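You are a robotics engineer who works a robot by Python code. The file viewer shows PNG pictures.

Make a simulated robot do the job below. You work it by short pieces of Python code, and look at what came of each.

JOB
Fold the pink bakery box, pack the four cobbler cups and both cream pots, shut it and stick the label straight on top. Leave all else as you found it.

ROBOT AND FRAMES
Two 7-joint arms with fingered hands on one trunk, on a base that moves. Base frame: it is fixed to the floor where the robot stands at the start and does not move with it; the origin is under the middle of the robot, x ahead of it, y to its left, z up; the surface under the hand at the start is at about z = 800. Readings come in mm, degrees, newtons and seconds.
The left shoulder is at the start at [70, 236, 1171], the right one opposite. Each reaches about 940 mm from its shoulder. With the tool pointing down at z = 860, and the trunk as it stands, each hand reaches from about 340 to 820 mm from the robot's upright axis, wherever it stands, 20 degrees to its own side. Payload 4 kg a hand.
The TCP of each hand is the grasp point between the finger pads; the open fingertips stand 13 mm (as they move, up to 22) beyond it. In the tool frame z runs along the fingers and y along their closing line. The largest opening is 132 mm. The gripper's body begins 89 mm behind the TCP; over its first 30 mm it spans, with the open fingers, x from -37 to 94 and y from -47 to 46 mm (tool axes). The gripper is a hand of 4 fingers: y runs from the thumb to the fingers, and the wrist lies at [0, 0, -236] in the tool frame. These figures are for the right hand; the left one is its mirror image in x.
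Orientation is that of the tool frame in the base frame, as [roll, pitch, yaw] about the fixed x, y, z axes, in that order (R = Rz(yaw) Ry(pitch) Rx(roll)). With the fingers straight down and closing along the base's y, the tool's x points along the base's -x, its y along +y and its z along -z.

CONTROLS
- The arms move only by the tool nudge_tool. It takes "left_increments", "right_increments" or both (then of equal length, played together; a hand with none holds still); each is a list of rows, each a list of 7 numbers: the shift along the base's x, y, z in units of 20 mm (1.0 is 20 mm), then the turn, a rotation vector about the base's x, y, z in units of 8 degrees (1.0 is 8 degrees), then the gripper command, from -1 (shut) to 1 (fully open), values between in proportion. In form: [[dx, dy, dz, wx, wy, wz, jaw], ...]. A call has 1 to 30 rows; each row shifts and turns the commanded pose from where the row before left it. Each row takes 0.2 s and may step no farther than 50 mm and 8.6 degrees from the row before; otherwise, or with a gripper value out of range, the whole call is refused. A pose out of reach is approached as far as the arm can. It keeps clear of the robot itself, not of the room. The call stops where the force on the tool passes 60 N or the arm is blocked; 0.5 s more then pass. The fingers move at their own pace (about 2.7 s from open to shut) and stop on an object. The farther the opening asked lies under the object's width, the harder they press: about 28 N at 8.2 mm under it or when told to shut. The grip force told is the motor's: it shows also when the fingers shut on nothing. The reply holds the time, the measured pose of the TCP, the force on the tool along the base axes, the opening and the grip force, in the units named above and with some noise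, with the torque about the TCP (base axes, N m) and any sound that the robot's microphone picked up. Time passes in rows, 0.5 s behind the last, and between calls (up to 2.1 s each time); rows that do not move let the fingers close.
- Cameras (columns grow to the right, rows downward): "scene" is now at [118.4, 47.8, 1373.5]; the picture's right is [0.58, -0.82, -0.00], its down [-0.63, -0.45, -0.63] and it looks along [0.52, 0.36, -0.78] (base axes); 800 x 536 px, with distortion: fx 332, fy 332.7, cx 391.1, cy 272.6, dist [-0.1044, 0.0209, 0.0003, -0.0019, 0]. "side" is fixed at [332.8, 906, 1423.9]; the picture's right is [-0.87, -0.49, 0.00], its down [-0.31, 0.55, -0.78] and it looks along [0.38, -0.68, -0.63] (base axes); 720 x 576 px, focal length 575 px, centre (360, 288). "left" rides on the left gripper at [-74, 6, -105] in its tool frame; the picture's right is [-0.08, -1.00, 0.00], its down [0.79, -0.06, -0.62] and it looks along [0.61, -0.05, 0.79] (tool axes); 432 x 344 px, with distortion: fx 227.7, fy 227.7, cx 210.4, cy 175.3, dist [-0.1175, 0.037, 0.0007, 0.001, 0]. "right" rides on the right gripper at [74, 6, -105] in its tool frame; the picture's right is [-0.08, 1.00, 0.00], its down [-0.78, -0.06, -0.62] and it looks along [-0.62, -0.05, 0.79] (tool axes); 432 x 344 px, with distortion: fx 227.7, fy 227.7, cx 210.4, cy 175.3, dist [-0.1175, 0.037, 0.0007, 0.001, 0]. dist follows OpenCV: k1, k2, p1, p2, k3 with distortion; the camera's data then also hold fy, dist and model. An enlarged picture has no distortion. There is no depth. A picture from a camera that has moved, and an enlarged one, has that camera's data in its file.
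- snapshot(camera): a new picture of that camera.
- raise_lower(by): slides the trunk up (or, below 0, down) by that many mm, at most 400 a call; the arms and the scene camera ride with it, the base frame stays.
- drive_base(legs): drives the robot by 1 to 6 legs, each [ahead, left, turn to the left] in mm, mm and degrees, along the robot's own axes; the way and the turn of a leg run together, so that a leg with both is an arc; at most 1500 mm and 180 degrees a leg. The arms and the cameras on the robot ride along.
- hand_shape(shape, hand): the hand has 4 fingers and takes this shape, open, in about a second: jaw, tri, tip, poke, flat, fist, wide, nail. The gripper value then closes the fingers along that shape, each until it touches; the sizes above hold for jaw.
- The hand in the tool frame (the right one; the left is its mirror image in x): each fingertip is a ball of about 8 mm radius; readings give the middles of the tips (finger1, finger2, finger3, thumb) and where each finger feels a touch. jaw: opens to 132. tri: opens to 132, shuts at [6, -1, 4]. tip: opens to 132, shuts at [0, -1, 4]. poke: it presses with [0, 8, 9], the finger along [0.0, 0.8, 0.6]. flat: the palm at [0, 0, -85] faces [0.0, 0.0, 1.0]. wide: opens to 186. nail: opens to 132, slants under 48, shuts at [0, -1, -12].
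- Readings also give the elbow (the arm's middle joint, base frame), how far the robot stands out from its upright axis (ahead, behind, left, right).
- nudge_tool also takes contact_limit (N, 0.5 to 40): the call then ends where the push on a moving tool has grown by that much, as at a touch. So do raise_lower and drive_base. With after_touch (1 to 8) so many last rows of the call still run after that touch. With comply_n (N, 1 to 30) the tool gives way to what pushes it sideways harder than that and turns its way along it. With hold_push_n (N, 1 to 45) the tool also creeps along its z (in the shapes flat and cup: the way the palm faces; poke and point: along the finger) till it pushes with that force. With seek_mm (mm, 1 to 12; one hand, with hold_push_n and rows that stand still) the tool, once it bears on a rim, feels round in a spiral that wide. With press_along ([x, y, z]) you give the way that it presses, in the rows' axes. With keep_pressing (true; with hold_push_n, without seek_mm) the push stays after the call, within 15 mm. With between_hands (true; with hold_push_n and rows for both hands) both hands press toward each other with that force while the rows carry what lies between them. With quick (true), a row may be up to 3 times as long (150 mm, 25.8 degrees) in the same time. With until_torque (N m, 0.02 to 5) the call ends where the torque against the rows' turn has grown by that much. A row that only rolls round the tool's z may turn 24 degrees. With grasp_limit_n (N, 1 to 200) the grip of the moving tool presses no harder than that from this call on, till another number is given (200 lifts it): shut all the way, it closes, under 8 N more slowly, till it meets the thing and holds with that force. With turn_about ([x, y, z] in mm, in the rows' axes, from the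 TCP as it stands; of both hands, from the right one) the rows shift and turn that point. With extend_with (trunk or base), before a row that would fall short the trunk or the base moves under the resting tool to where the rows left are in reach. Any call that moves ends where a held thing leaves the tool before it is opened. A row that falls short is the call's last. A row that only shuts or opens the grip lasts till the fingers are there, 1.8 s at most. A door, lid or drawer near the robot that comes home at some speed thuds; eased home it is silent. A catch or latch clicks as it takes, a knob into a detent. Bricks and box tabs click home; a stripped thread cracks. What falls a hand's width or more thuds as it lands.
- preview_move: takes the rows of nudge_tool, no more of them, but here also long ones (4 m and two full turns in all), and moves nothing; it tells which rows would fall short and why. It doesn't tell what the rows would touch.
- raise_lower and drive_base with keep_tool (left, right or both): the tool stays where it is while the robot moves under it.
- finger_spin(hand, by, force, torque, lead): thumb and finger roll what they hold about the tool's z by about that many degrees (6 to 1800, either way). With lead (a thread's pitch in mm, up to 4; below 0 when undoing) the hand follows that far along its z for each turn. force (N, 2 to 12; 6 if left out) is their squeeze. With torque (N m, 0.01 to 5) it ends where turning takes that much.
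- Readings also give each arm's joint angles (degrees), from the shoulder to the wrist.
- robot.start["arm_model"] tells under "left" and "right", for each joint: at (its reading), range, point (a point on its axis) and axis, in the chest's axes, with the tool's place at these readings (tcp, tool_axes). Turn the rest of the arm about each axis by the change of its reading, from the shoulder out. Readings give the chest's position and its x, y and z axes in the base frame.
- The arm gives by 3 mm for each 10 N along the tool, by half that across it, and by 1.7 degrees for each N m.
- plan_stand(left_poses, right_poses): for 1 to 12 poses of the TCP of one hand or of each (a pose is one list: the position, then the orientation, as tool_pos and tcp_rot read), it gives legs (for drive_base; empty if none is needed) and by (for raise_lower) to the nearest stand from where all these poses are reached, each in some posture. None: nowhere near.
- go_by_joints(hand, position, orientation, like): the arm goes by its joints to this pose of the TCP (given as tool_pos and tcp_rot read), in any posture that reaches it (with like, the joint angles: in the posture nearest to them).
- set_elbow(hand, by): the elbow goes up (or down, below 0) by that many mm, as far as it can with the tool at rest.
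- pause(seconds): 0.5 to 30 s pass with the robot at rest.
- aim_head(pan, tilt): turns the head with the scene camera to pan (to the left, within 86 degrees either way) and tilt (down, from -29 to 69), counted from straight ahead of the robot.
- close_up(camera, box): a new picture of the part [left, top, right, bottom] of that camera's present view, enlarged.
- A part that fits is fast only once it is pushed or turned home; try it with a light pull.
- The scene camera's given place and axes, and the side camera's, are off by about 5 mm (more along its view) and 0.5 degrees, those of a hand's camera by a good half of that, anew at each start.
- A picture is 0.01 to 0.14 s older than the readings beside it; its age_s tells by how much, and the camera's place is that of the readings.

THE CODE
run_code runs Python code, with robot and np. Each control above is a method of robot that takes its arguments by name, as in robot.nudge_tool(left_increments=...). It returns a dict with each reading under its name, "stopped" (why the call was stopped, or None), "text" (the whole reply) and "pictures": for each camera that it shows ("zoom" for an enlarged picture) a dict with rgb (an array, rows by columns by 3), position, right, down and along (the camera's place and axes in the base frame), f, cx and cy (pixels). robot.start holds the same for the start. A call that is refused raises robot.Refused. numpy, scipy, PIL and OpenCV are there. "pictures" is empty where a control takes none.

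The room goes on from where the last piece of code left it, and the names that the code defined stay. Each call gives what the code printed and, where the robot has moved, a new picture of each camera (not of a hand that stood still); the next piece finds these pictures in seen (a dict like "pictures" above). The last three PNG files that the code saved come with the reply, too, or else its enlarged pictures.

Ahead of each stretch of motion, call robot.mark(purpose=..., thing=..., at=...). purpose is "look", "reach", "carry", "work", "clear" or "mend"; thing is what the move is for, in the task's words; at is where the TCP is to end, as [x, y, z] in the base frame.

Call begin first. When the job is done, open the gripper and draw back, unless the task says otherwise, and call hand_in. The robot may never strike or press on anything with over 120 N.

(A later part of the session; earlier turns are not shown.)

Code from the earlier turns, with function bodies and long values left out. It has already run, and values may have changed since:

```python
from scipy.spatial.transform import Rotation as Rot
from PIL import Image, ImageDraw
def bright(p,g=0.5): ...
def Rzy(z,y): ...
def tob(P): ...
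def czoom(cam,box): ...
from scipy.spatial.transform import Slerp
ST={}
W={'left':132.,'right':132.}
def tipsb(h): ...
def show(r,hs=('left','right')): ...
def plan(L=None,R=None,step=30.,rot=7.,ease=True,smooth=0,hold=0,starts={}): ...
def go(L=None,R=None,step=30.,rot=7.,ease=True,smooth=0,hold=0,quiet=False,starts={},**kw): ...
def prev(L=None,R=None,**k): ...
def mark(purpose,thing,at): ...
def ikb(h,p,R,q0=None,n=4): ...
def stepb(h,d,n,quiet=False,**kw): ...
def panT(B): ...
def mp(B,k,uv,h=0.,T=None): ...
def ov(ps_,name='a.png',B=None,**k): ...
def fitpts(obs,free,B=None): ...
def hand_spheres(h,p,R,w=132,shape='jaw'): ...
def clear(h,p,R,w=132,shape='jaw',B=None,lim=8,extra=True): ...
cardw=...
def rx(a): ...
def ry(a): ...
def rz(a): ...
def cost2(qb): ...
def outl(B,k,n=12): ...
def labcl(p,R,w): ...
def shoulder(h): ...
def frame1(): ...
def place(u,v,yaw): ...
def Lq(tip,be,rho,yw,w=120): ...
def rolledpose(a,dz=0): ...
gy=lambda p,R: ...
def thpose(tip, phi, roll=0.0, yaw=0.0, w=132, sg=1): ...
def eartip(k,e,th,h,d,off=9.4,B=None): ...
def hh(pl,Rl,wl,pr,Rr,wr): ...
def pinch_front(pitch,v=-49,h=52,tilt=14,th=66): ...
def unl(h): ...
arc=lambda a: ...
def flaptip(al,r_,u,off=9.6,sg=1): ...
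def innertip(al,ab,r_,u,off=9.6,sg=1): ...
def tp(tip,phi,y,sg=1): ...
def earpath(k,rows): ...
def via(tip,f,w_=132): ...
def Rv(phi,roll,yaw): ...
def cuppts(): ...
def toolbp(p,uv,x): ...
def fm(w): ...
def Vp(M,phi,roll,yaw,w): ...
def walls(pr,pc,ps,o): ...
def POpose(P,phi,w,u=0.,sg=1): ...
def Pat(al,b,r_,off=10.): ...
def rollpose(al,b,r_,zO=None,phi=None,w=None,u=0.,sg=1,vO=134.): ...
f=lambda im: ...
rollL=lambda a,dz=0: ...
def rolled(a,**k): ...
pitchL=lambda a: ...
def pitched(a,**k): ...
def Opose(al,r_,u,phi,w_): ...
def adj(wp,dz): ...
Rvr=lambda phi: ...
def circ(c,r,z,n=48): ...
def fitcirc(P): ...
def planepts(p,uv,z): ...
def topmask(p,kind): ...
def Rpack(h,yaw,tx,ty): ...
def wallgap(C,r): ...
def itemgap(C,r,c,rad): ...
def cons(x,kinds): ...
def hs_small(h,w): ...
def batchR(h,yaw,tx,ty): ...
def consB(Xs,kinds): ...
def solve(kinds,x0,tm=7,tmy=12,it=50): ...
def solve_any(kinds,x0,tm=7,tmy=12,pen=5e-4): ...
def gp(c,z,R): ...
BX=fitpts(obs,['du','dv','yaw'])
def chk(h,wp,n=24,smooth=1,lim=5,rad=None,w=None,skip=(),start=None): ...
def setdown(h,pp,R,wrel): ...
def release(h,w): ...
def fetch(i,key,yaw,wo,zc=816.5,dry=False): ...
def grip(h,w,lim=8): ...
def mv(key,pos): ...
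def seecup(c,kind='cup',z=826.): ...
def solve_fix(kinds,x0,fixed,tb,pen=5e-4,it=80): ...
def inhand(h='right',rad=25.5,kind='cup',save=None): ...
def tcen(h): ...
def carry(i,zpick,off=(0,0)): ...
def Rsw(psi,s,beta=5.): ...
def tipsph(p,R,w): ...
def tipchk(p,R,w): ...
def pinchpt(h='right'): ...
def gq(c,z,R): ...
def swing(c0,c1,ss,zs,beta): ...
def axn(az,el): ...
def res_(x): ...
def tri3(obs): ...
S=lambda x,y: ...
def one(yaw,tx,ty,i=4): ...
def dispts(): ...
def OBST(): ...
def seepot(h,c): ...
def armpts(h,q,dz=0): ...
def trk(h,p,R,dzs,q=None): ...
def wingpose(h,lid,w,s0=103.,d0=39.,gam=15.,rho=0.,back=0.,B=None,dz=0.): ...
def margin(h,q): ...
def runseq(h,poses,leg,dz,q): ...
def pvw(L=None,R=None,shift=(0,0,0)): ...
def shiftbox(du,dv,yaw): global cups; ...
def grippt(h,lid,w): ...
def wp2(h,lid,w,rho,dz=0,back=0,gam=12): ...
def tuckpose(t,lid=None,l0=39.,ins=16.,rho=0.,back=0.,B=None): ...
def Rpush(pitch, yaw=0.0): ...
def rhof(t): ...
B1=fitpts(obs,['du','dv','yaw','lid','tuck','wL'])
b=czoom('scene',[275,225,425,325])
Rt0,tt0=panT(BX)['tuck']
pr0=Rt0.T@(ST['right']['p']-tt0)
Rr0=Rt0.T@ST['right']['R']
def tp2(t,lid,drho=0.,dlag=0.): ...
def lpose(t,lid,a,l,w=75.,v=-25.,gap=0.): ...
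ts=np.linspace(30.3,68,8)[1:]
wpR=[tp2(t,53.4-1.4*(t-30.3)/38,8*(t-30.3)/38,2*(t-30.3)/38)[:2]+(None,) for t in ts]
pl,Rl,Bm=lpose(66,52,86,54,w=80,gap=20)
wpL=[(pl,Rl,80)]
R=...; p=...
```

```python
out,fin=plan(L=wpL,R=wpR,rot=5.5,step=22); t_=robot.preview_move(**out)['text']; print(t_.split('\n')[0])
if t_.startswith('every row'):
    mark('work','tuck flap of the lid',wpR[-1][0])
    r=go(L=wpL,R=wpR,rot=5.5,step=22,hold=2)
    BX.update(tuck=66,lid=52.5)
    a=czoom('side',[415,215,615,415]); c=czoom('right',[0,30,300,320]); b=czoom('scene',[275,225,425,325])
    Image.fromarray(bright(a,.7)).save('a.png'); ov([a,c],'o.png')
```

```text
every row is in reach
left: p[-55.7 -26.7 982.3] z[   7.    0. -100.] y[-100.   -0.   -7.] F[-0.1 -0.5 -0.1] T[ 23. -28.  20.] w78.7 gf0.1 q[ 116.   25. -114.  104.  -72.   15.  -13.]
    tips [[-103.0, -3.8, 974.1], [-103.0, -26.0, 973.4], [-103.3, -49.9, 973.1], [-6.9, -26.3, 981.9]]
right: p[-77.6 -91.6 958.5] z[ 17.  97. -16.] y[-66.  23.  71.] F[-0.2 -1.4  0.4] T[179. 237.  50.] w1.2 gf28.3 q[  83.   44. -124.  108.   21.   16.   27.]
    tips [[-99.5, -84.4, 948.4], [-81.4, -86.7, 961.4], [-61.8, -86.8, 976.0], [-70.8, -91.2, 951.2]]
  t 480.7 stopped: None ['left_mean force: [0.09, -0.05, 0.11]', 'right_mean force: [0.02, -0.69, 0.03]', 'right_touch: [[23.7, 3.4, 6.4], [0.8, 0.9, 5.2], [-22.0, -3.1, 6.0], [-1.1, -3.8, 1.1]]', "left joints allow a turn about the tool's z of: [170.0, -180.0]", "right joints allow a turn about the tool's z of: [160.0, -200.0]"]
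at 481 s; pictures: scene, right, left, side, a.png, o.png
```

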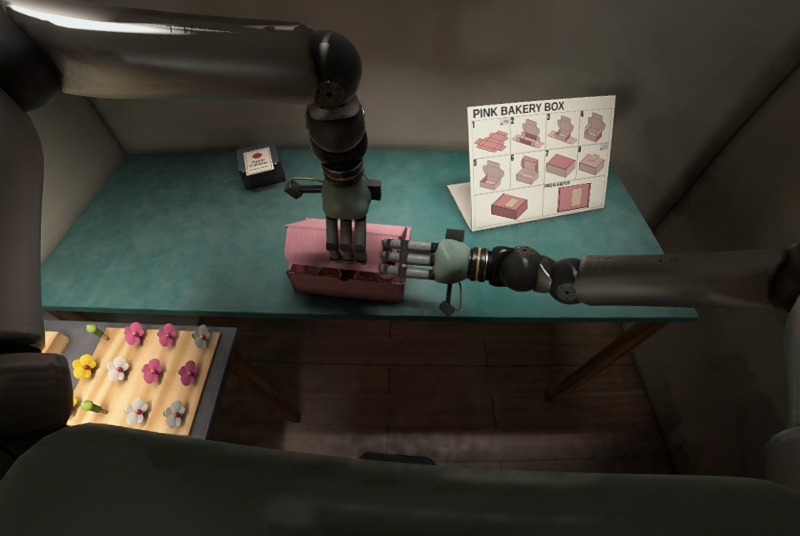

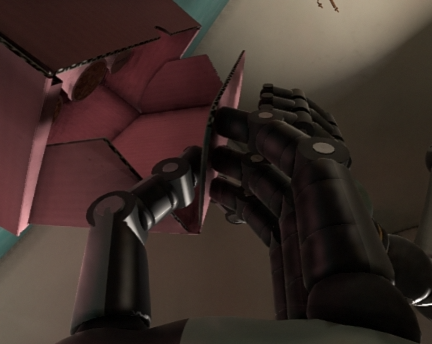

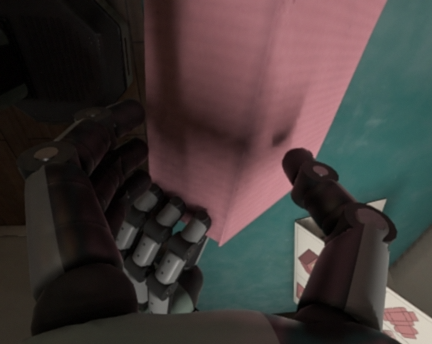

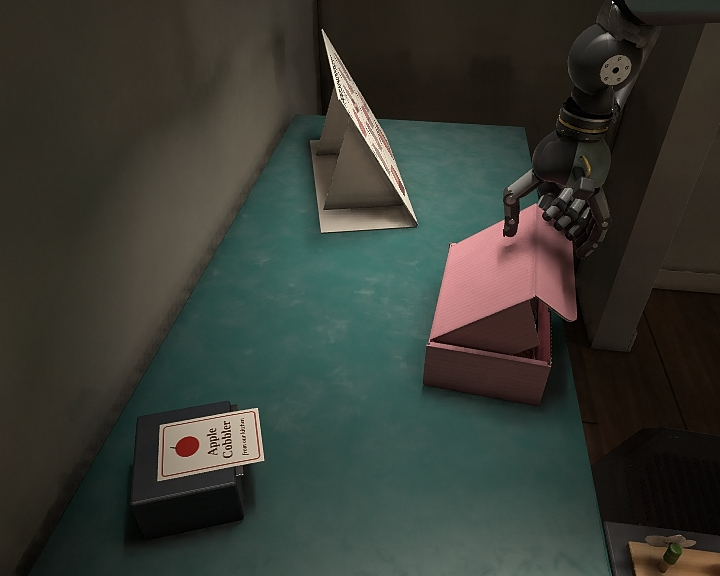

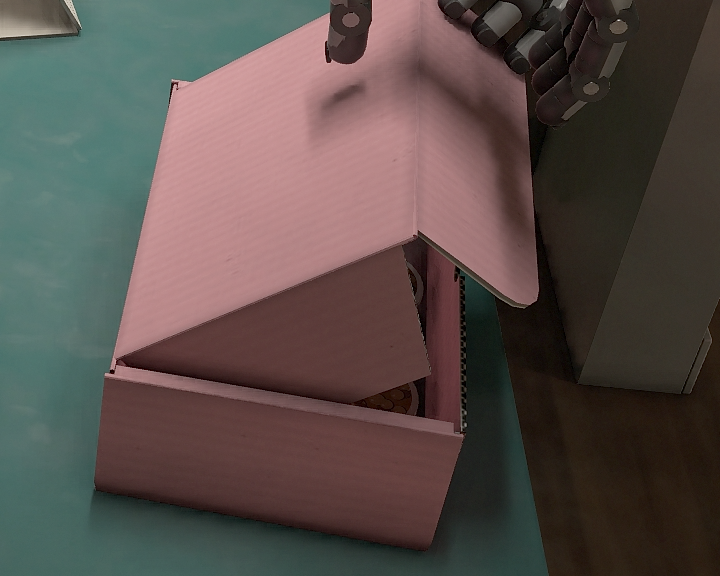

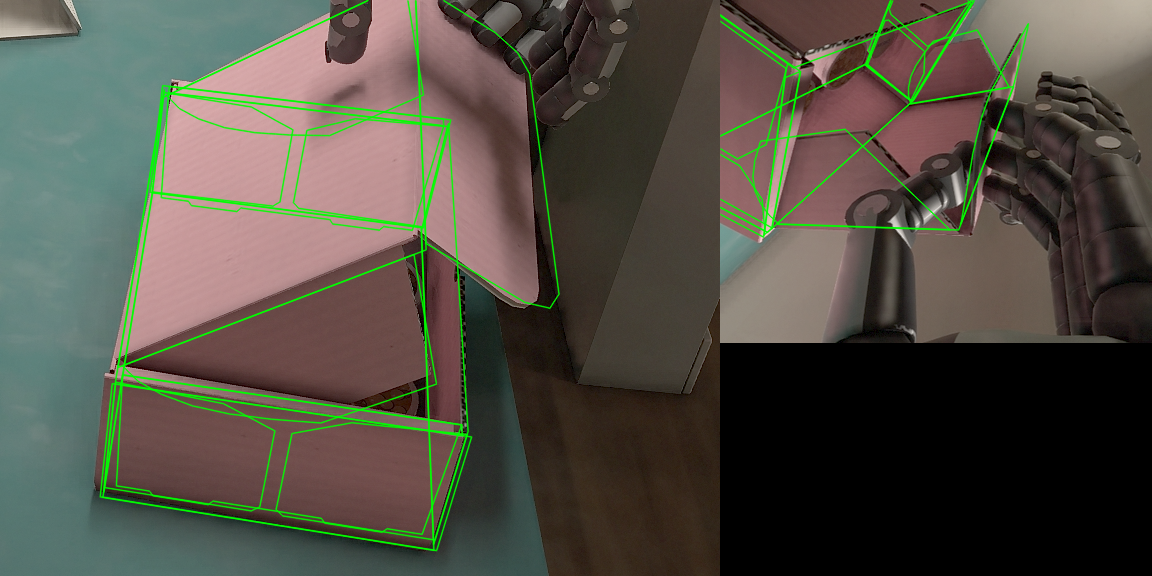

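```python
obs=[(a,(94,489),'oL',(80.3,123,-1.35)),(a,(427,550),'oL',(-80.3,123,-1.35)),(a,(104,375),'oL',(80.3,201.3,-1.35)),(a,(464,436),'oL',(-80.3,201.3,-1.35)),(a,(173,80),'back',(157,-119.5,-1.35)),
(a,(416,236),'lid',(311,109,-1.35)),(a,(430,374),'wL',(281,180.7,-1.35)),(a,(505,302),'tuck',(363,107.3,1.35)),(a,(538,294),'tuck',(383.5,87,-1.35))]
B1=fitpts(obs,['du','dv','yaw','lid','tuck','wL','pitch','roll'])
B1=fitpts(obs,['du','dv','yaw','lid','tuck','wL'])
ov([a,b],'o.png',B=B1); ov([c],'c.png',B=B1)
print([x for x in clear('right',ST['right']['p'],ST['right']['R'],2,B=B1,lim=12)])
T=panT(B1); print((tipsb('right')-T['tuck'][1])@T['tuck'][0]); print((tipsb('left')-T['tuck'][1])@T['tuck'][0])
```

```text
{'du': -0.6, 'dv': -5.1, 'yaw': -1.9, 'lid': 50.8, 'tuck': 72.7, 'wL': 89.8, 'pitch': -0.4, 'roll': -0.6} res [1.3 0.4 1.4 0.9 0.8 1.2 0.1 0.8 1.7]
{'du': -1.1, 'dv': -3.6, 'yaw': -2.1, 'lid': 51.4, 'tuck': 72.2, 'wL': 90.2} res [0.8 0.9 1.  0.4 2.3 1.4 0.4 0.7 1.9]
['lid:f-23d 12i', 'tuck:thd -4i', 'wR:tht -0o']
[[370.6 -84.3  -8. ]
 [348.3 -85.9  -8.7]
 [323.9 -85.3 -10.1]
 [345.  -90.1   5.7]]
[[361.7  -3.9 -33. ]
 [361.5 -26.1 -31.9]
 [361.2 -50.  -31.4]
 [276.7 -22.9  14.1]]
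at 481 s; pictures: o.png, c.png
```

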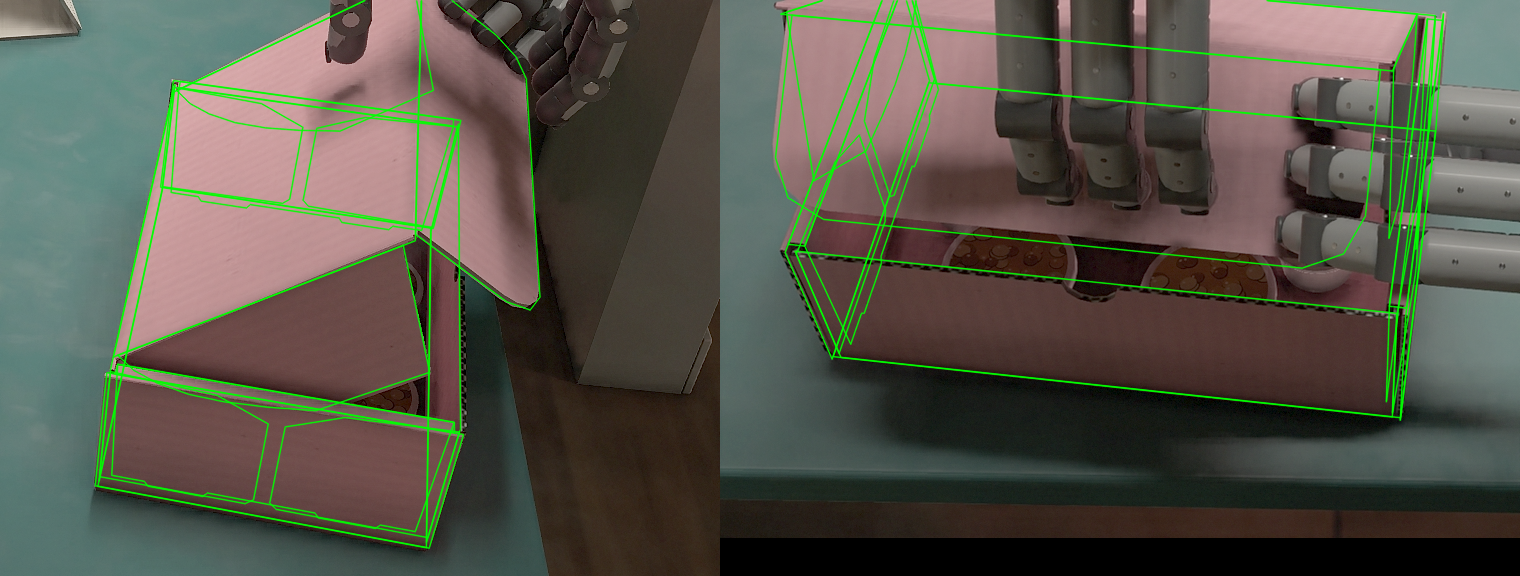

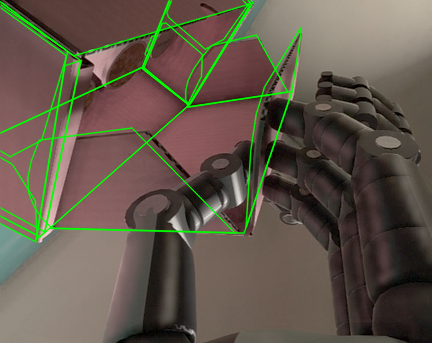

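```python
BX.update(lid=50.9,tuck=72.5,wL=90,wR=88); shiftbox(-.9,-3.6,-2.0)
def Rstop(p,lean):
    a=np.radians(p); return rz(lean)@Rzy((0,np.cos(a),-np.sin(a)),(0,np.sin(a),np.cos(a)))
for pt,lean in ((45,8),(50,10),(40,8),(55,12)):
    R=Rstop(pt,lean); w=8; tip=np.array([80.35+8.3,-62,868]); p=tip-R@np.array([23,8+w/2,5.])
    print(pt,lean,p,(R[:,2]*100).round(),clear('right',p,R,w,lim=12),ikb('right',p,R,ST['right']['q'],1))
    for t,lid,a_,l in ((72.5,50.9,86,54),(104,60,75,50.5),(103,66,72,50)):
        pl,Rl,Bm=lpose(t,lid,a_,l,w=80); print('   ',hh(pl,Rl,80,p,R,w),clear('left',pl,Rl,80,B=Bm,lim=12,extra=False))
print(tob(cardw))
```

```text
45 8 [113.1 -70.7 863.1] [-10.  70. -71.] ['back:f+23d 0o', 'lid:f+23d 0o'] (np.float64(0.006104004145329472), array([  82.9,    1.3, -117. ,   31.3,  -32.5,   54. ,   52.8]))
    ('thd', 'f+23p', 83) ['lid:thd 8o', 'tuck:f-23d -0o']
    ('thd', 'f+23p', 68) ['lid:thd 8o', 'tuck:f-23d -0o']
    ('thd', 'f+23p', 70) ['front:f-23d 6o', 'lid:thd 5o', 'tuck:f-23d 0o']
50 10 [113.5 -70.2 864.1] [-11.  63. -77.] ['back:f+23d 0o', 'lid:f+23d 0o'] (np.float64(0.008120030303110209), array([  85.2,   -2. , -124.2,   29.7,  -30.5,   56.4,   56.4]))
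    ('thd', 'f+23p', 80) ['lid:thd 8o', 'tuck:f-23d -0o']
    ('thd', 'f+23p', 65) ['lid:thd 8o', 'tuck:f-23d -0o']
    ('thd', 'f+23p', 68) ['front:f-23d 6o', 'lid:thd 5o', 'tuck:f-23d 0o']
40 8 [113.  -70.2 862. ] [-11.  76. -64.] ['back:f+23d 0o', 'lid:f+23d 0o'] (np.float64(0.005994944179581078), array([  80.7,    2.6, -115.7,   30.4,  -27.7,   56.7,   53.9]))
    ('thd', 'f+23p', 86) ['lid:thd 8o', 'tuck:f-23d -0o']
    ('thd', 'f+23p', 71) ['lid:thd 8o', 'tuck:f-23d -0o']
    ('thd', 'f+23p', 74) ['front:f-23d 6o', 'lid:thd 5o', 'tuck:f-23d 0o']
55 12 [113.8 -69.6 865.2] [-12.  56. -82.] ['back:f+23d 0o', 'lid:f+23d 0o'] (np.float64(0.010662225510410133), array([  87. ,   -5.3, -131.5,   28.2,  -27.8,   58.8,   60.4]))
    ('thd', 'f+23p', 78) ['lid:thd 8o', 'tuck:f-23d -0o']
    ('thd', 'f+23p', 62) ['lid:thd 8o', 'tuck:f-23d -0o']
    ('thd', 'f+23p', 65) ['front:f-23d 6o', 'lid:thd 5o', 'tuck:f-23d 0o']
[[ 158.  -282.3  800. ]
 [ 306.8 -676.7  800. ]
 [ 443.1 -617.8 1062.8]
 [ 294.4 -226.1 1062.7]]
at 481 s; pictures: none, as the robot has not moved
```

```python
pl,Rl,Bm=lpose(72.5,50.9,86,54,w=80,gap=5); nrm=panT(BX)['tuck'][0][:,2]; print(pl,nrm,ST['left']['p'])
mark('reach','tuck flap of the lid',pl+nrm*5)
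r=go(L=[(pl,Rl,80)],step=12,quiet=True)
r=stepb('left',nrm*9,6,contact_limit=2.0)
show(r,['right']); T=panT(BX); print((tipsb('left')-T['tuck'][1])@T['tuck'][0])
```

```text
[-46.  -25.  966.3] [ 0.6  0.  -0.8] [-54.  -25.  982.3]
left: p[-44.4 -24.5 961. ] z[   7.   -0. -100.] y[-100.    0.   -7.] F[-0.7 -1.1  0.5] T[-16.  56. -10.] w78.6 gf0.1 q[ 113.   24. -115.  102.  -70.   14.  -16.]
    tips [[-91.5, -1.3, 952.6], [-91.7, -23.5, 951.9], [-92.5, -47.1, 952.8], [4.4, -24.3, 960.8]]
  t 483.1 stopped: stopped in row 6 (left hand): the force on the tool changed by as much as was asked; the commanded pose now lies on the row's line, as far along as the tool got ['left_touch: [-, -, [23.0, 44.0, 12.2], -]', 'right_touch: [[23.6, 2.9, 5.7], [1.1, 0.2, 5.2], [-22.4, -2.2, 6.0], [-0.6, -3.6, 2.0]]', "left joints allow a turn about the tool's z of: [170.0, -190.0]", "stopped in row 6 (left hand): the force on the tool changed by as much as was asked; the commanded pose now lies on the row's line, as far along as the tool got"]
right: p[-73.6 -90.2 958.2] z[ 13.  98. -15.] y[-66.  20.  72.] F[ 0.5 -1.1 -0.6] T[160. 205. -30.] w1.0 gf28.0 q[  83.   44. -124.  108.   22.   16.   27.]
    tips [[-95.5, -85.1, 947.2], [-77.5, -85.4, 961.1], [-58.0, -85.1, 974.7], [-66.8, -89.6, 950.9]]
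  t 483.1 stopped: stopped in row 6 (left hand): the force on the tool changed by as much as was asked; the commanded pose now lies on the row's line, as far along as the tool got ['left_touch: [-, -, [23.0, 44.0, 12.2], -]', 'right_touch: [[23.6, 2.9, 5.7], [1.1, 0.2, 5.2], [-22.4, -2.2, 6.0], [-0.6, -3.6, 2.0]]', "left joints allow a turn about the tool's z of: [170.0, -190.0]", "stopped in row 6 (left hand): the force on the tool changed by as much as was asked; the commanded pose now lies on the row's line, as far along as the tool got"]
[[366.3  -1.3  -8.8]
 [366.8 -23.5  -8.3]
 [367.  -47.1  -9.5]
 [281.7 -24.3  37.2]]
at 483 s; pictures: scene, left, side
```

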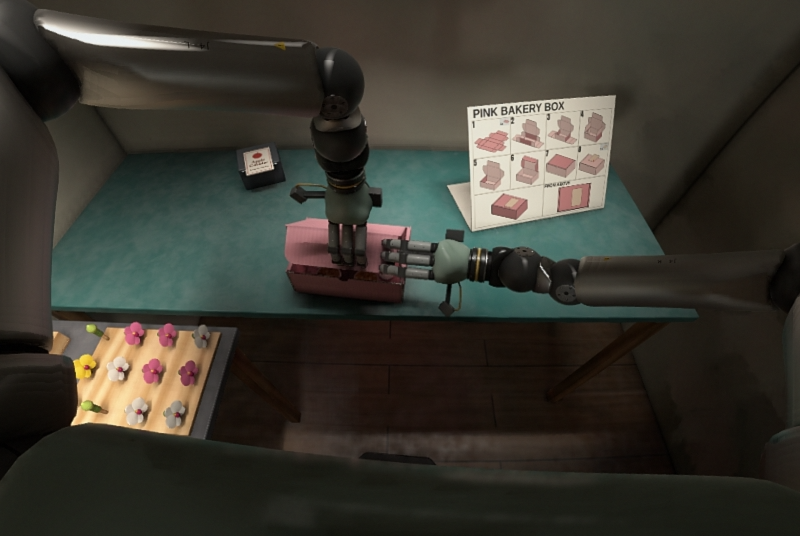

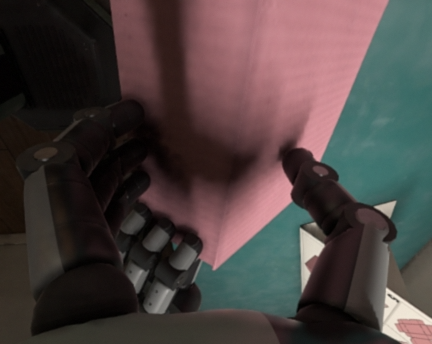

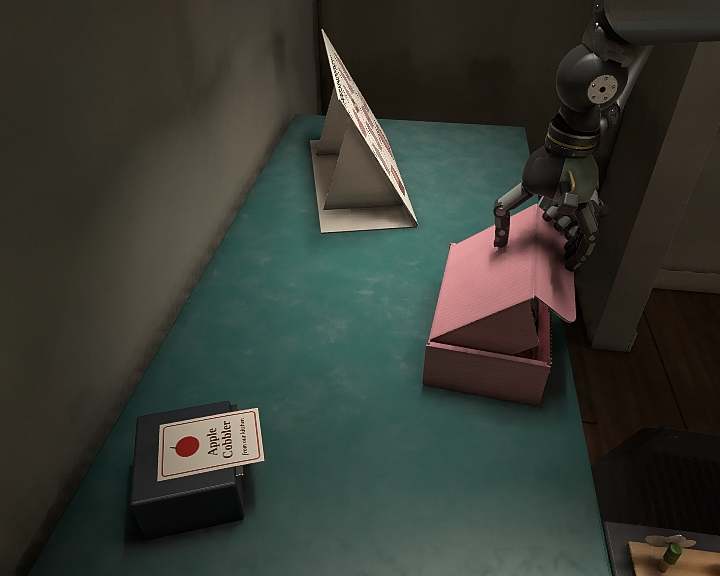

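```python
pR,RR=ST['right']['p'],ST['right']['R']; c_=np.array([0,-1.7,4.5]); P=pR+RR@c_
R1=ry(9)@RR; p1=P-R1@c_-nrm*1.5
p2=p1+np.array([0,-42,0]); Rs_=Rstop(40,4); ps_=np.array([80.35+8.3+10,-58,869])-Rs_@np.array([23,8+5,5.])
Sl=Slerp([0,1],Rot.from_matrix(np.array([R1,Rs_])))
p3=np.array([-20,-172,950.]); p4=np.array([90,-165,915.])
wpR=[(p1,R1,13,4),(p2,R1,13,14),(p3,Sl(.35).as_matrix(),12)]
wp2_=[(p4,Sl(.85).as_matrix(),10),(ps_+[4,-30,12],Rs_,10),(ps_,Rs_,10)]
chk('right',wpR+wp2_,n=30,lim=7)
prev(R=wpR+wp2_)
```

```text
(0, [-74.0, -90.0, 958.0], ['tuck:thd -4i', 'wR:tht 1o'])
(1, [-74.0, -90.0, 959.0], ['tuck:thd -3i', 'wR:tht 0o'])
(2, [-74.0, -90.0, 959.0], ['tuck:thd -1i', 'wR:tht 0o'])
(3, [-74.0, -92.0, 960.0], ['tuck:thd 1i', 'wR:tht 1o'])
(4, [-74.0, -96.0, 960.0], ['tuck:thd 1i', 'wR:tht 3o'])
(5, [-74.0, -103.0, 960.0], ['tuck:thd 1i', 'wR:thd 5o'])
(6, [-74.0, -110.0, 960.0], ['tuck:thd 1i', 'wR:thd 6o'])
(7, [-74.0, -117.0, 960.0], ['tuck:thd 4i'])
every row is in reach
right fingertips at the last pose, as now bent (base frame): [[595.0, 208.0, 865.0], [618.0, 214.0, 865.0], [640.0, 221.0, 862.0], [622.0, 204.0, 853.0]]
at 483 s; pictures: scene, side
```

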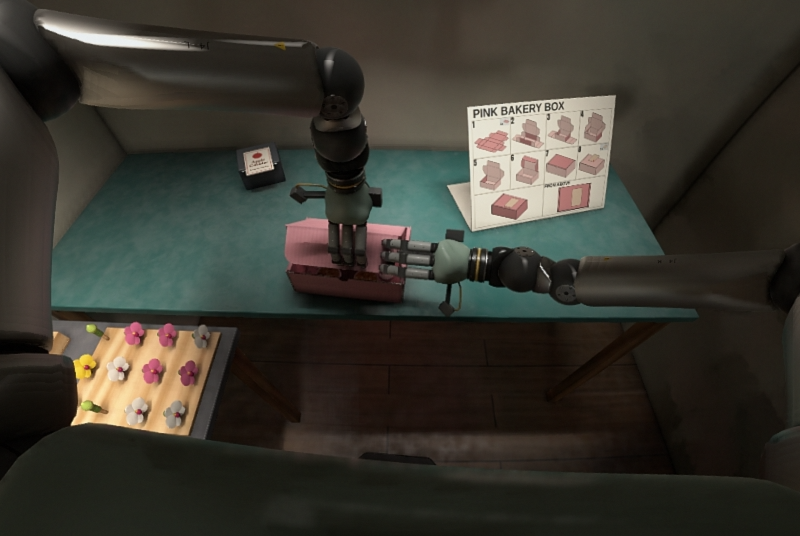

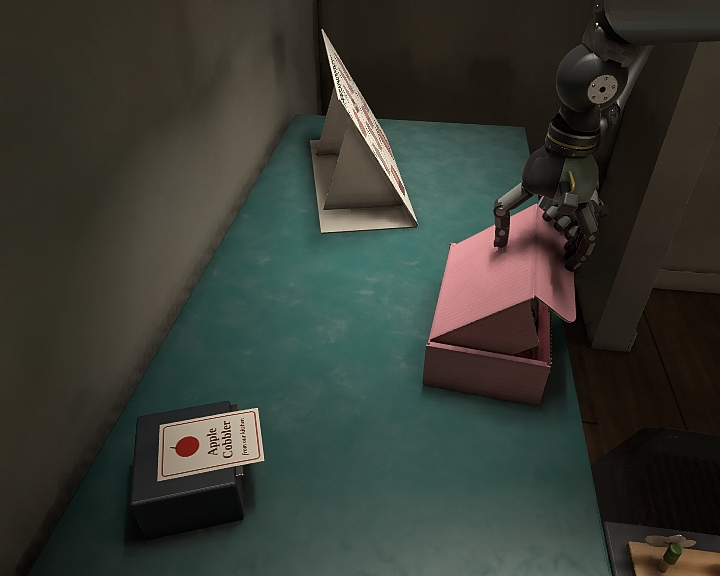

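```python
mark('clear','tuck flap of the lid',p3)
W['right']=13.
r=go(R=[(p1,R1,13)],rot=5,quiet=True); show(r)
r=go(R=wpR[1:],smooth=1)
show(r,['left']); print(r['left_touch'])
a=czoom('side',[415,215,615,415]); b=czoom('scene',[275,225,425,325]); Image.fromarray(bright(a,.7)).save('a.png'); ov([a,b],'o.png')
```

```text
left: p[-45.3 -24.6 961.6] z[   7.   -0. -100.] y[-100.    0.   -7.] F[-2.2  0.3  2.1] T[  0. 114.   0.] w79.7 gf0.0 q[ 113.   24. -115.  102.  -70.   14.  -16.]
    tips [[-93.7, -1.5, 953.4], [-93.8, -24.7, 953.8], [-94.2, -47.1, 953.6], [3.6, -24.5, 961.2]]
right: p[-73.8 -91.2 959.2] z[ 11.  98. -17.] y[-55.  20.  81.] F[-0.3 -1.   1.8] T[ -2. -82. -40.] w5.2 gf0.2 q[  83.   44. -122.  108.   18.   17.   35.]
    tips [[-98.3, -84.0, 953.1], [-77.6, -85.1, 964.1], [-57.8, -85.3, 975.9], [-66.5, -90.2, 948.2]]
  t 484.0 stopped: None ['left_touch: [[-23.9, 44.6, 11.0], [-0.3, 45.0, 10.8], [22.8, 44.2, 10.7], -]', 'right_touch: [-, -, [-23.2, -1.2, 7.1], [0.1, -3.1, 1.2]]', "right joints allow a turn about the tool's z of: [150.0, -210.0]"]
right: p[ -20.2 -170.5  950.8] z[  8.  93. -36.] y[-37.  37.  85.] F[-0.2  0.1 -0.8] T[22.  4. 20.] w12.9 gf0.2 q[  92.   49. -123.  101.    5.   28.   49.]
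    tips [[-46.4, -162.3, 951.8], [-25.2, -160.6, 960.9], [-3.6, -159.5, 969.4], [-13.5, -173.1, 935.8]]
  t 486.0 stopped: None ['left_touch: [[-23.4, 44.0, 11.7], [-0.1, 44.4, 10.4], [22.6, 43.8, 11.1], -]', "right joints allow a turn about the tool's z of: [140.0, -230.0]"]
left: p[-45.2 -24.8 961.4] z[   7.    0. -100.] y[-100.    0.   -7.] F[-2.   0.3  2.6] T[  3. 124. -40.] w80.2 gf0.1 q[ 113.   24. -115.  102.  -70.   14.  -16.]
    tips [[-92.6, -1.8, 952.4], [-91.7, -25.0, 952.8], [-92.6, -47.7, 953.5], [3.6, -24.6, 961.0]]
  t 486.0 stopped: None ['left_touch: [[-23.4, 44.0, 11.7], [-0.1, 44.4, 10.4], [22.6, 43.8, 11.1], -]', "right joints allow a turn about the tool's z of: [140.0, -230.0]"]
[[-23.4, 44.0, 11.7], [-0.1, 44.4, 10.4], [22.6, 43.8, 11.1], None]
at 486 s; pictures: scene, right, side, a.png, o.png
```

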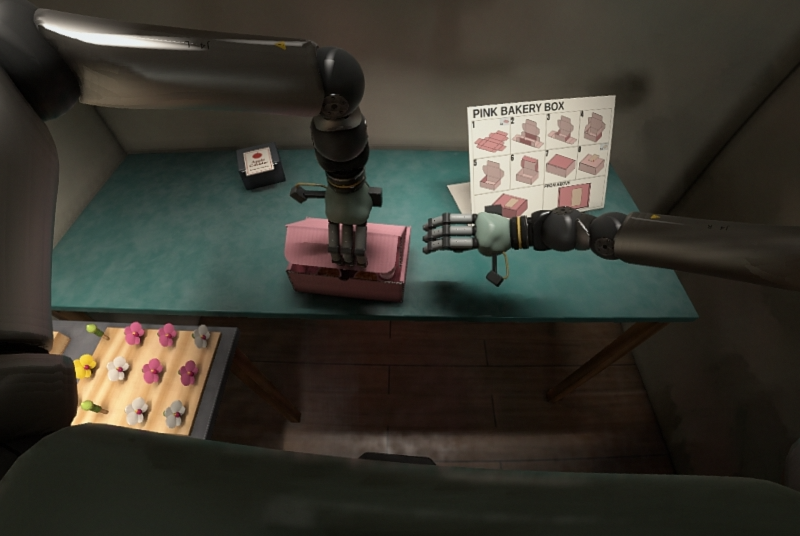

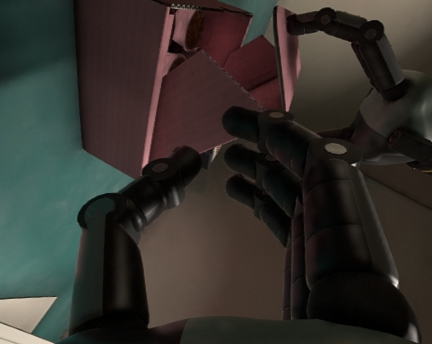

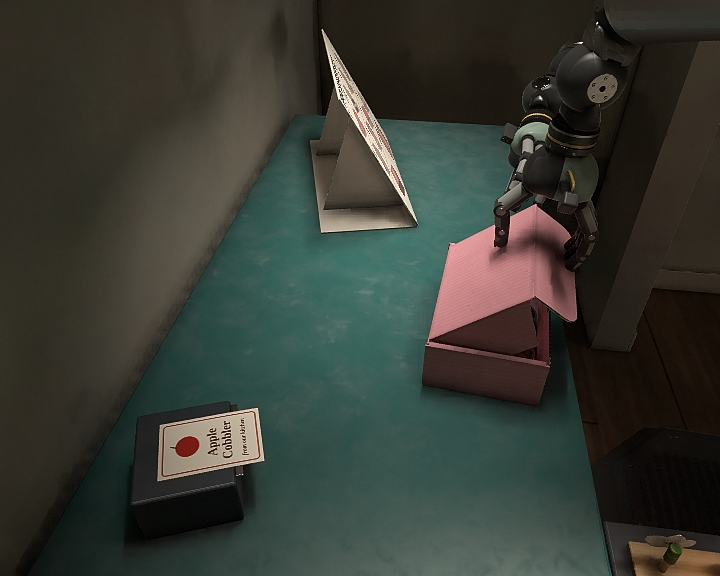

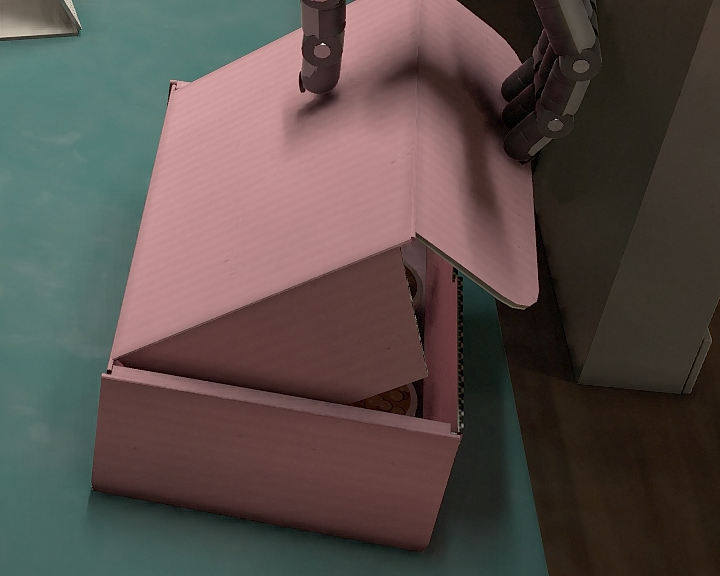

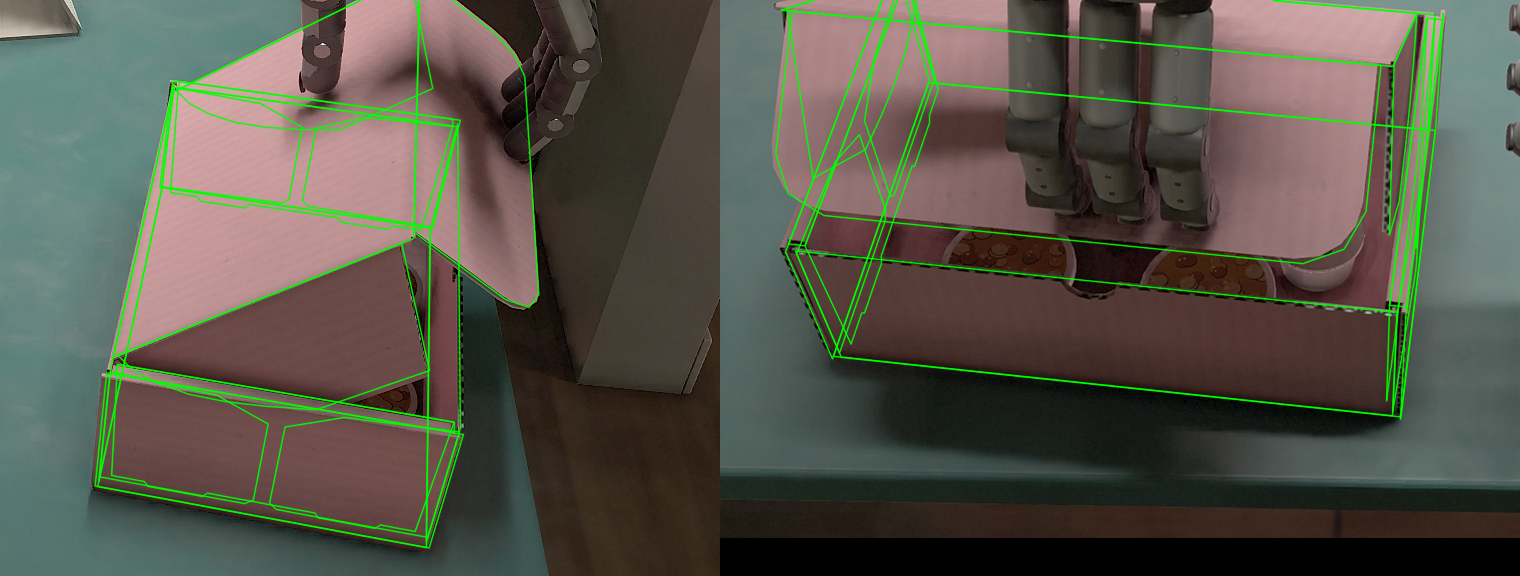

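```python
obs=[(a,(91,489),'oL',(80.3,123,-1.35)),(a,(424,551),'oL',(-80.3,123,-1.35)),(a,(101,375),'oL',(80.3,201.3,-1.35)),(a,(461,436),'oL',(-80.3,201.3,-1.35)),(a,(171,80),'back',(157,-119.5,-1.35)),
(a,(414,238),'lid',(311,109,-1.35)),(a,(427,376),'wL',(281,180.7,-1.35)),(a,(505,303),'tuck',(363,107.3,1.35)),(a,(538,295),'tuck',(383.5,87,-1.35))]
B1=fitpts(obs,['du','dv','yaw','lid','tuck','wL'])
BX.update(lid=B1['lid']-.4,tuck=B1['tuck']+.2); shiftbox(B1['du']+.2,B1['dv'],B1['yaw']-.1)
Rs_=Rstop(40,4); ps_=np.array([80.35+8.3+1.0,-52,869])-Rs_@np.array([23,8+5,5.])
Sl=Slerp([0,1],Rot.from_matrix(np.array([ST['right']['R'],Rs_])))
wpR=[((100,-150,912),Sl(.85).as_matrix(),10),(ps_+[10,-30,10],Rs_,10),(ps_+[5,-3,1],Rs_,10,15),(ps_,Rs_,10,5)]
chk('right',wpR,n=24,lim=7); out,fin=plan(R=wpR,smooth=1); t_=robot.preview_move(**out)['text']; print(t_.split('\n')[0])
if t_.startswith('every row'):
    mark('reach','back wall of the box, to steady it',ps_)
    r=go(R=wpR,smooth=1); show(r,['left'])
```

```text
{'du': 1.0, 'dv': 0.5, 'yaw': -0.2, 'lid': 51.8, 'tuck': 70.8, 'wL': 90.3} res [0.8 1.  1.  0.5 2.4 1.3 0.5 0.8 2.1]
(20, [119.0, -70.0, 865.0], ['back:f+23d 7o', 'lid:f+23d 7o'])
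(21, [118.0, -66.0, 863.0], ['back:f+23d 5o', 'lid:f+23d 5o'])
(22, [116.0, -64.0, 863.0], ['back:f+23d 4o', 'lid:f+23d 4o'])
(23, [115.0, -63.0, 862.0], ['back:f+23d 2o', 'lid:f+23d 2o'])
(24, [113.0, -63.0, 862.0], ['back:f+23d 1o', 'lid:f+23d 1o'])
every row is in reach
right: p[113.5 -62.1 861.2] z[ -6.  77. -64.] y[-5. 64. 77.] F[ 0.4 -0.4 -0.1] T[-17.  15. -10.] w10.5 gf0.0 q[  83.    7. -121.   42.  -14.   49.   69.]
    tips [[89.3, -50.8, 868.5], [112.8, -49.7, 868.4], [135.6, -47.5, 868.3], [114.2, -68.7, 847.1]]
  t 489.2 stopped: None ['left_touch: [[-23.4, 45.1, 11.5], [0.0, 44.9, 11.7], [23.3, 44.9, 12.5], -]', "right joints allow a turn about the tool's z of: [140.0, -270.0]"]
left: p[-46.6 -24.9 961.4] z[   7.    0. -100.] y[-100.   -0.   -7.] F[-2.3  0.7  2.4] T[-10. 117.  10.] w80.6 gf0.1 q[ 113.   24. -115.  102.  -70.   13.  -16.]
    tips [[-94.3, -2.4, 953.7], [-94.1, -25.5, 953.5], [-93.9, -48.0, 953.6], [2.2, -24.5, 961.0]]
  t 489.2 stopped: None ['left_touch: [[-23.4, 45.1, 11.5], [0.0, 44.9, 11.7], [23.3, 44.9, 12.5], -]', "right joints allow a turn about the tool's z of: [140.0, -270.0]"]
at 489 s; pictures: scene, right, side
```

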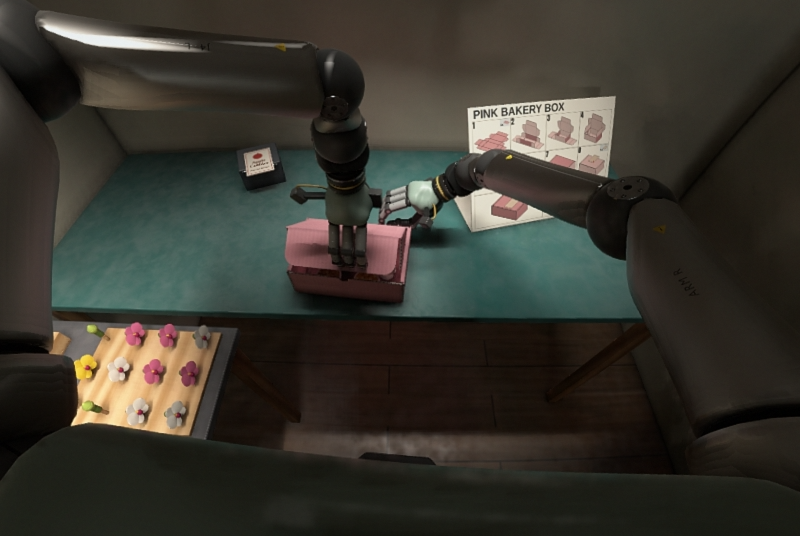

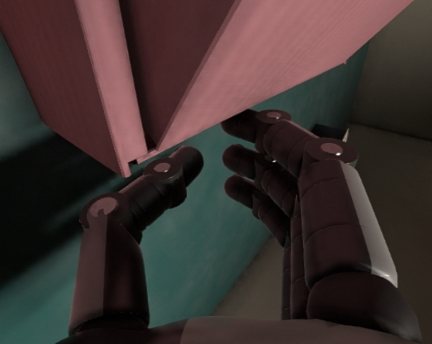

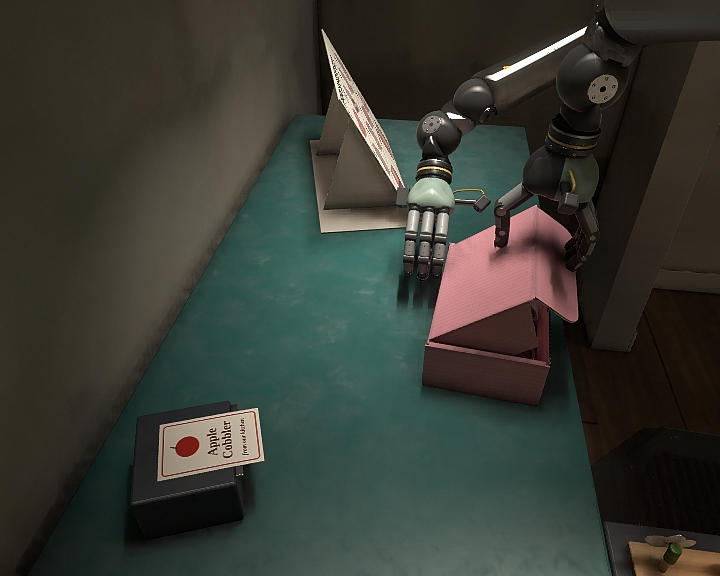

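```python
T=panT(BX); tl=((tipsb('left')-T['tuck'][1])@T['tuck'][0])[:3].mean(0); print(tl,BX['lid'],BX['tuck'])
l0=tl[0]-311; al0=BX['tuck']+BX['lid']-90
def lp2(t,lid,a_,du=0.):
    al=t+lid-90; l=l0-8*np.radians((al-al0)-(86-a_)); return lpose(t,lid,a_,l,w=80,v=-25)[0]+[du,0,0],Rpush(a_),dict(BX,tuck=t,lid=lid),l
st=lp2(BX['tuck'],BX['lid'],86); print(st[0],ST['left']['p'])
keys=[(78,52.5,84.5,1),(85,53.7,83,1.5),(91,55,81.5,1.5),(97,56.5,80,1.5),(102,57.8,78.5,1.5),(106.5,59,77,1.5)]
wpL=[]
for k in keys:
    p,R,Bm,l=lp2(*k); wpL.append((p,R,None)); print(k,p,round(l,1),'tip',mp(Bm,'tuck',(383.5,0),-1.35),clear('left',p-[k[3],0,0],R,80,B=Bm,lim=14,extra=False))
```

```text
[366.8 -25.3 -10.4] 51.403410197932935 70.97911901265333
[-46. -25. 961.] [-46.6 -24.9 961.4]
(78, 52.5, 84.5, 1) [-42.7 -25.  953.4] 54.9 tip [-99.2   0.  926.3] ['lid:thd 5o', 'tuck:f-23d -0o']
(85, 53.7, 83, 1.5) [-39.2 -25.  946.2] 54.0 tip [-94.    0.  916.2] ['lid:thd 4o', 'tuck:f-23d 0o']
(91, 55, 81.5, 1.5) [-36.4 -25.  940.1] 53.2 tip [-88.8   0.  907.6] ['lid:thd 4o', 'tuck:f-23d -0o']
(97, 56.5, 80, 1.5) [-33.2 -25.  934.2] 52.3 tip [-83.    0.  899.3] ['lid:thd 4o', 'tuck:f-23d -0o']
(102, 57.8, 78.5, 1.5) [-30.4 -25.  929.9] 51.7 tip [-77.6   0.  893.1] ['lid:thd 5o', 'tuck:f-23d 0o']
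(106.5, 59, 77, 1.5) [-27.7 -25.  926.5] 51.1 tip [-72.5   0.  888.1] ['lid:thd 6o', 'tuck:f-23d -0o']
at 489 s; pictures: none, as the robot has not moved
```

```python
mark('work','tuck flap of the lid',wpL[-1][0])
r=go(L=wpL,step=5,rot=3,hold=2,starts={'left':(st[0],st[1])}); show(r,['right']); print(r['left_mean force'],r['right_mean force'])
BX.update(tuck=105,lid=59,du=1.5)
a=czoom('side',[415,235,595,415]); b=czoom('scene',[275,225,425,325]); Image.fromarray(bright(a,.7)).save('a.png'); ov([a,b],'o.png')
```

```text
left: p[-27.2 -24.8 928.7] z[ 22.  -0. -98.] y[-98.  -0. -22.] F[-2.9  0.1  2.6] T[ 54. 162. -20.] w80.2 gf0.0 q[ 110.   25. -117.  106.  -65.   -0.  -14.]
    tips [[-73.1, -2.3, 913.7], [-72.9, -25.4, 913.5], [-72.8, -47.9, 913.7], [21.1, -24.5, 935.9]]
  t 491.6 stopped: None ['left_mean force: [-2.72, -1.02, 2.36]', 'left_touch: [[-23.1, 41.8, 8.9], [-0.1, 42.8, 9.5], [22.5, 42.1, 8.8], -]', 'right_mean force: [1.39, 0.24, -0.02]', 'right_touch: [[29.6, 17.2, 3.1], -, -, -]', "left joints allow a turn about the tool's z of: [170.0, -190.0]"]
right: p[113.9 -62.2 861.6] z[ -6.  77. -64.] y[-5. 64. 77.] F[ 1.6 -0.5  1.3] T[-17.  15. -20.] w9.7 gf0.1 q[  83.    7. -121.   42.  -14.   49.   69.]
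    tips [[89.7, -50.9, 868.9], [113.2, -49.8, 868.8], [136.0, -47.6, 868.7], [114.6, -68.8, 847.5]]
  t 491.6 stopped: None ['left_mean force: [-2.72, -1.02, 2.36]', 'left_touch: [[-23.1, 41.8, 8.9], [-0.1, 42.8, 9.5], [22.5, 42.1, 8.8], -]', 'right_mean force: [1.39, 0.24, -0.02]', 'right_touch: [[29.6, 17.2, 3.1], -, -, -]', "left joints allow a turn about the tool's z of: [170.0, -190.0]"]
[-2.72, -1.02, 2.36] [1.39, 0.24, -0.02]
at 492 s; pictures: scene, left, side, a.png, o.png
```

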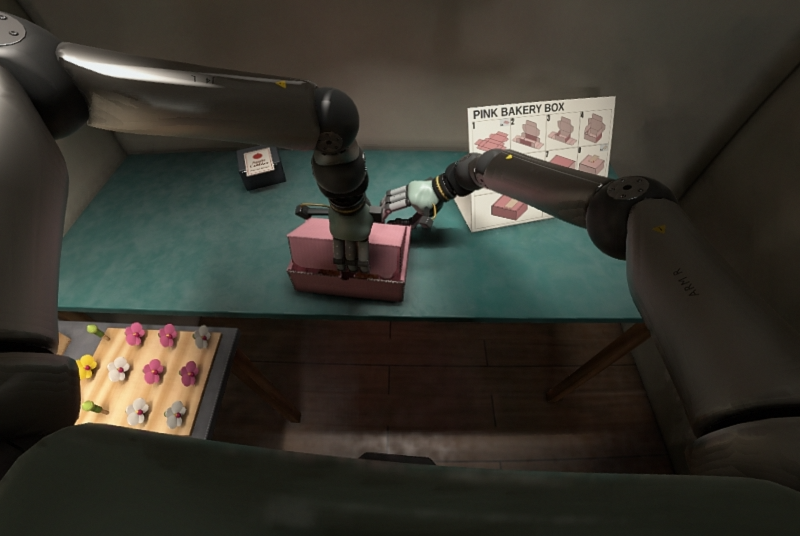

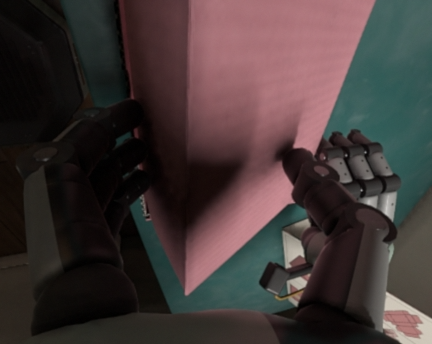

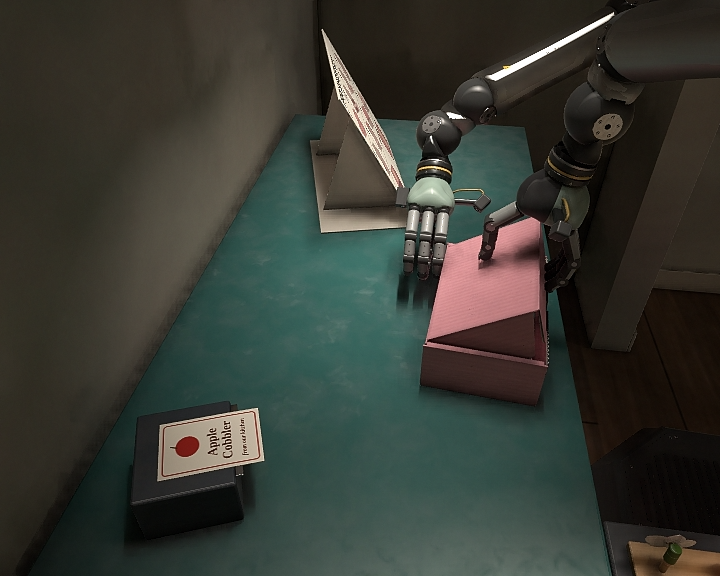

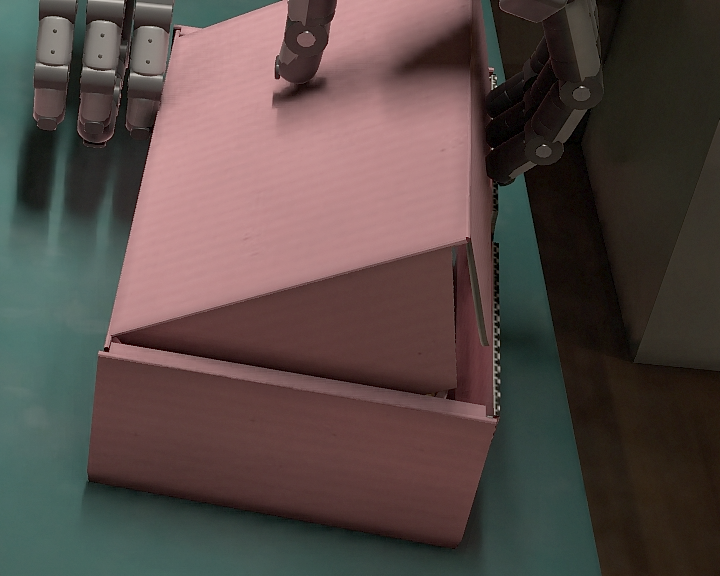

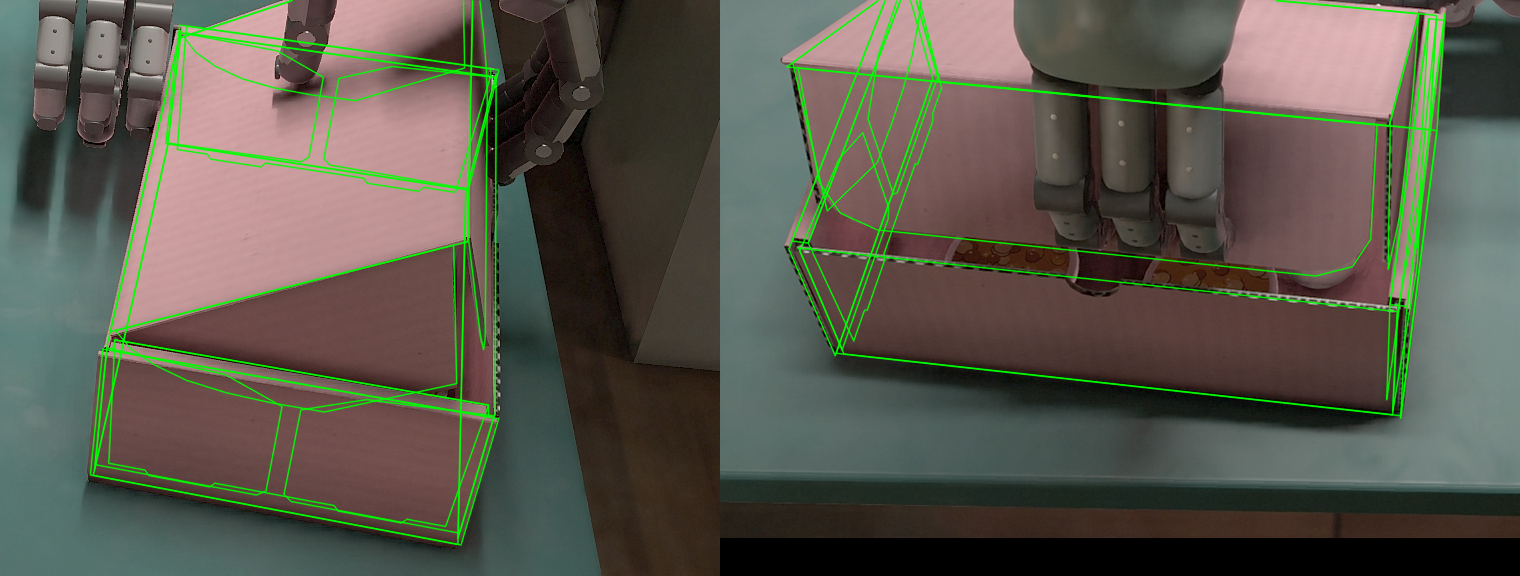

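```python
obs=[(a,(88,480),'oL',(80.3,123,-1.35)),(a,(459,548),'oL',(-80.3,123,-1.35)),(a,(98,352),'oL',(80.3,201.3,-1.35)),(a,(498,419),'oL',(-80.3,201.3,-1.35)),(a,(175,26),'back',(157,-119.5,-1.35)),
(a,(468,240),'lid',(311,109,-1.35)),(a,(456,388),'wL',(281,180.7,-1.35)),(a,(483,340),'tuck',(363,107.3,0))]
B1=fitpts(obs,['du','dv','yaw','lid','tuck','wL'])
T=panT(B1); print((tipsb('left')-T['tuck'][1])@T['tuck'][0]); Tb=T['base']; print([(mp(B1,'tuck',(383.5,v),-1.35)-Tb[1])@Tb[0] for v in (-87,87)])
z=czoom('side',[515,250,565,360]); Image.fromarray(bright(z,.6)).save('z.png')
```

```text
{'du': 2.5, 'dv': 0.5, 'yaw': 0.3, 'lid': 60.1, 'tuck': 103.2, 'wL': 91.2} res [0.9 0.5 1.1 0.8 1.8 0.2 0.8 0.2]
[[357.   -2.5  -8.3]
 [357.1 -25.6  -8.1]
 [356.9 -48.1  -8.2]
 [308.6 -25.1  75.4]]
[array([-76.7, -87. ,  85.7]), array([-76.7,  87. ,  85.7])]
at 492 s; pictures: z.png
```

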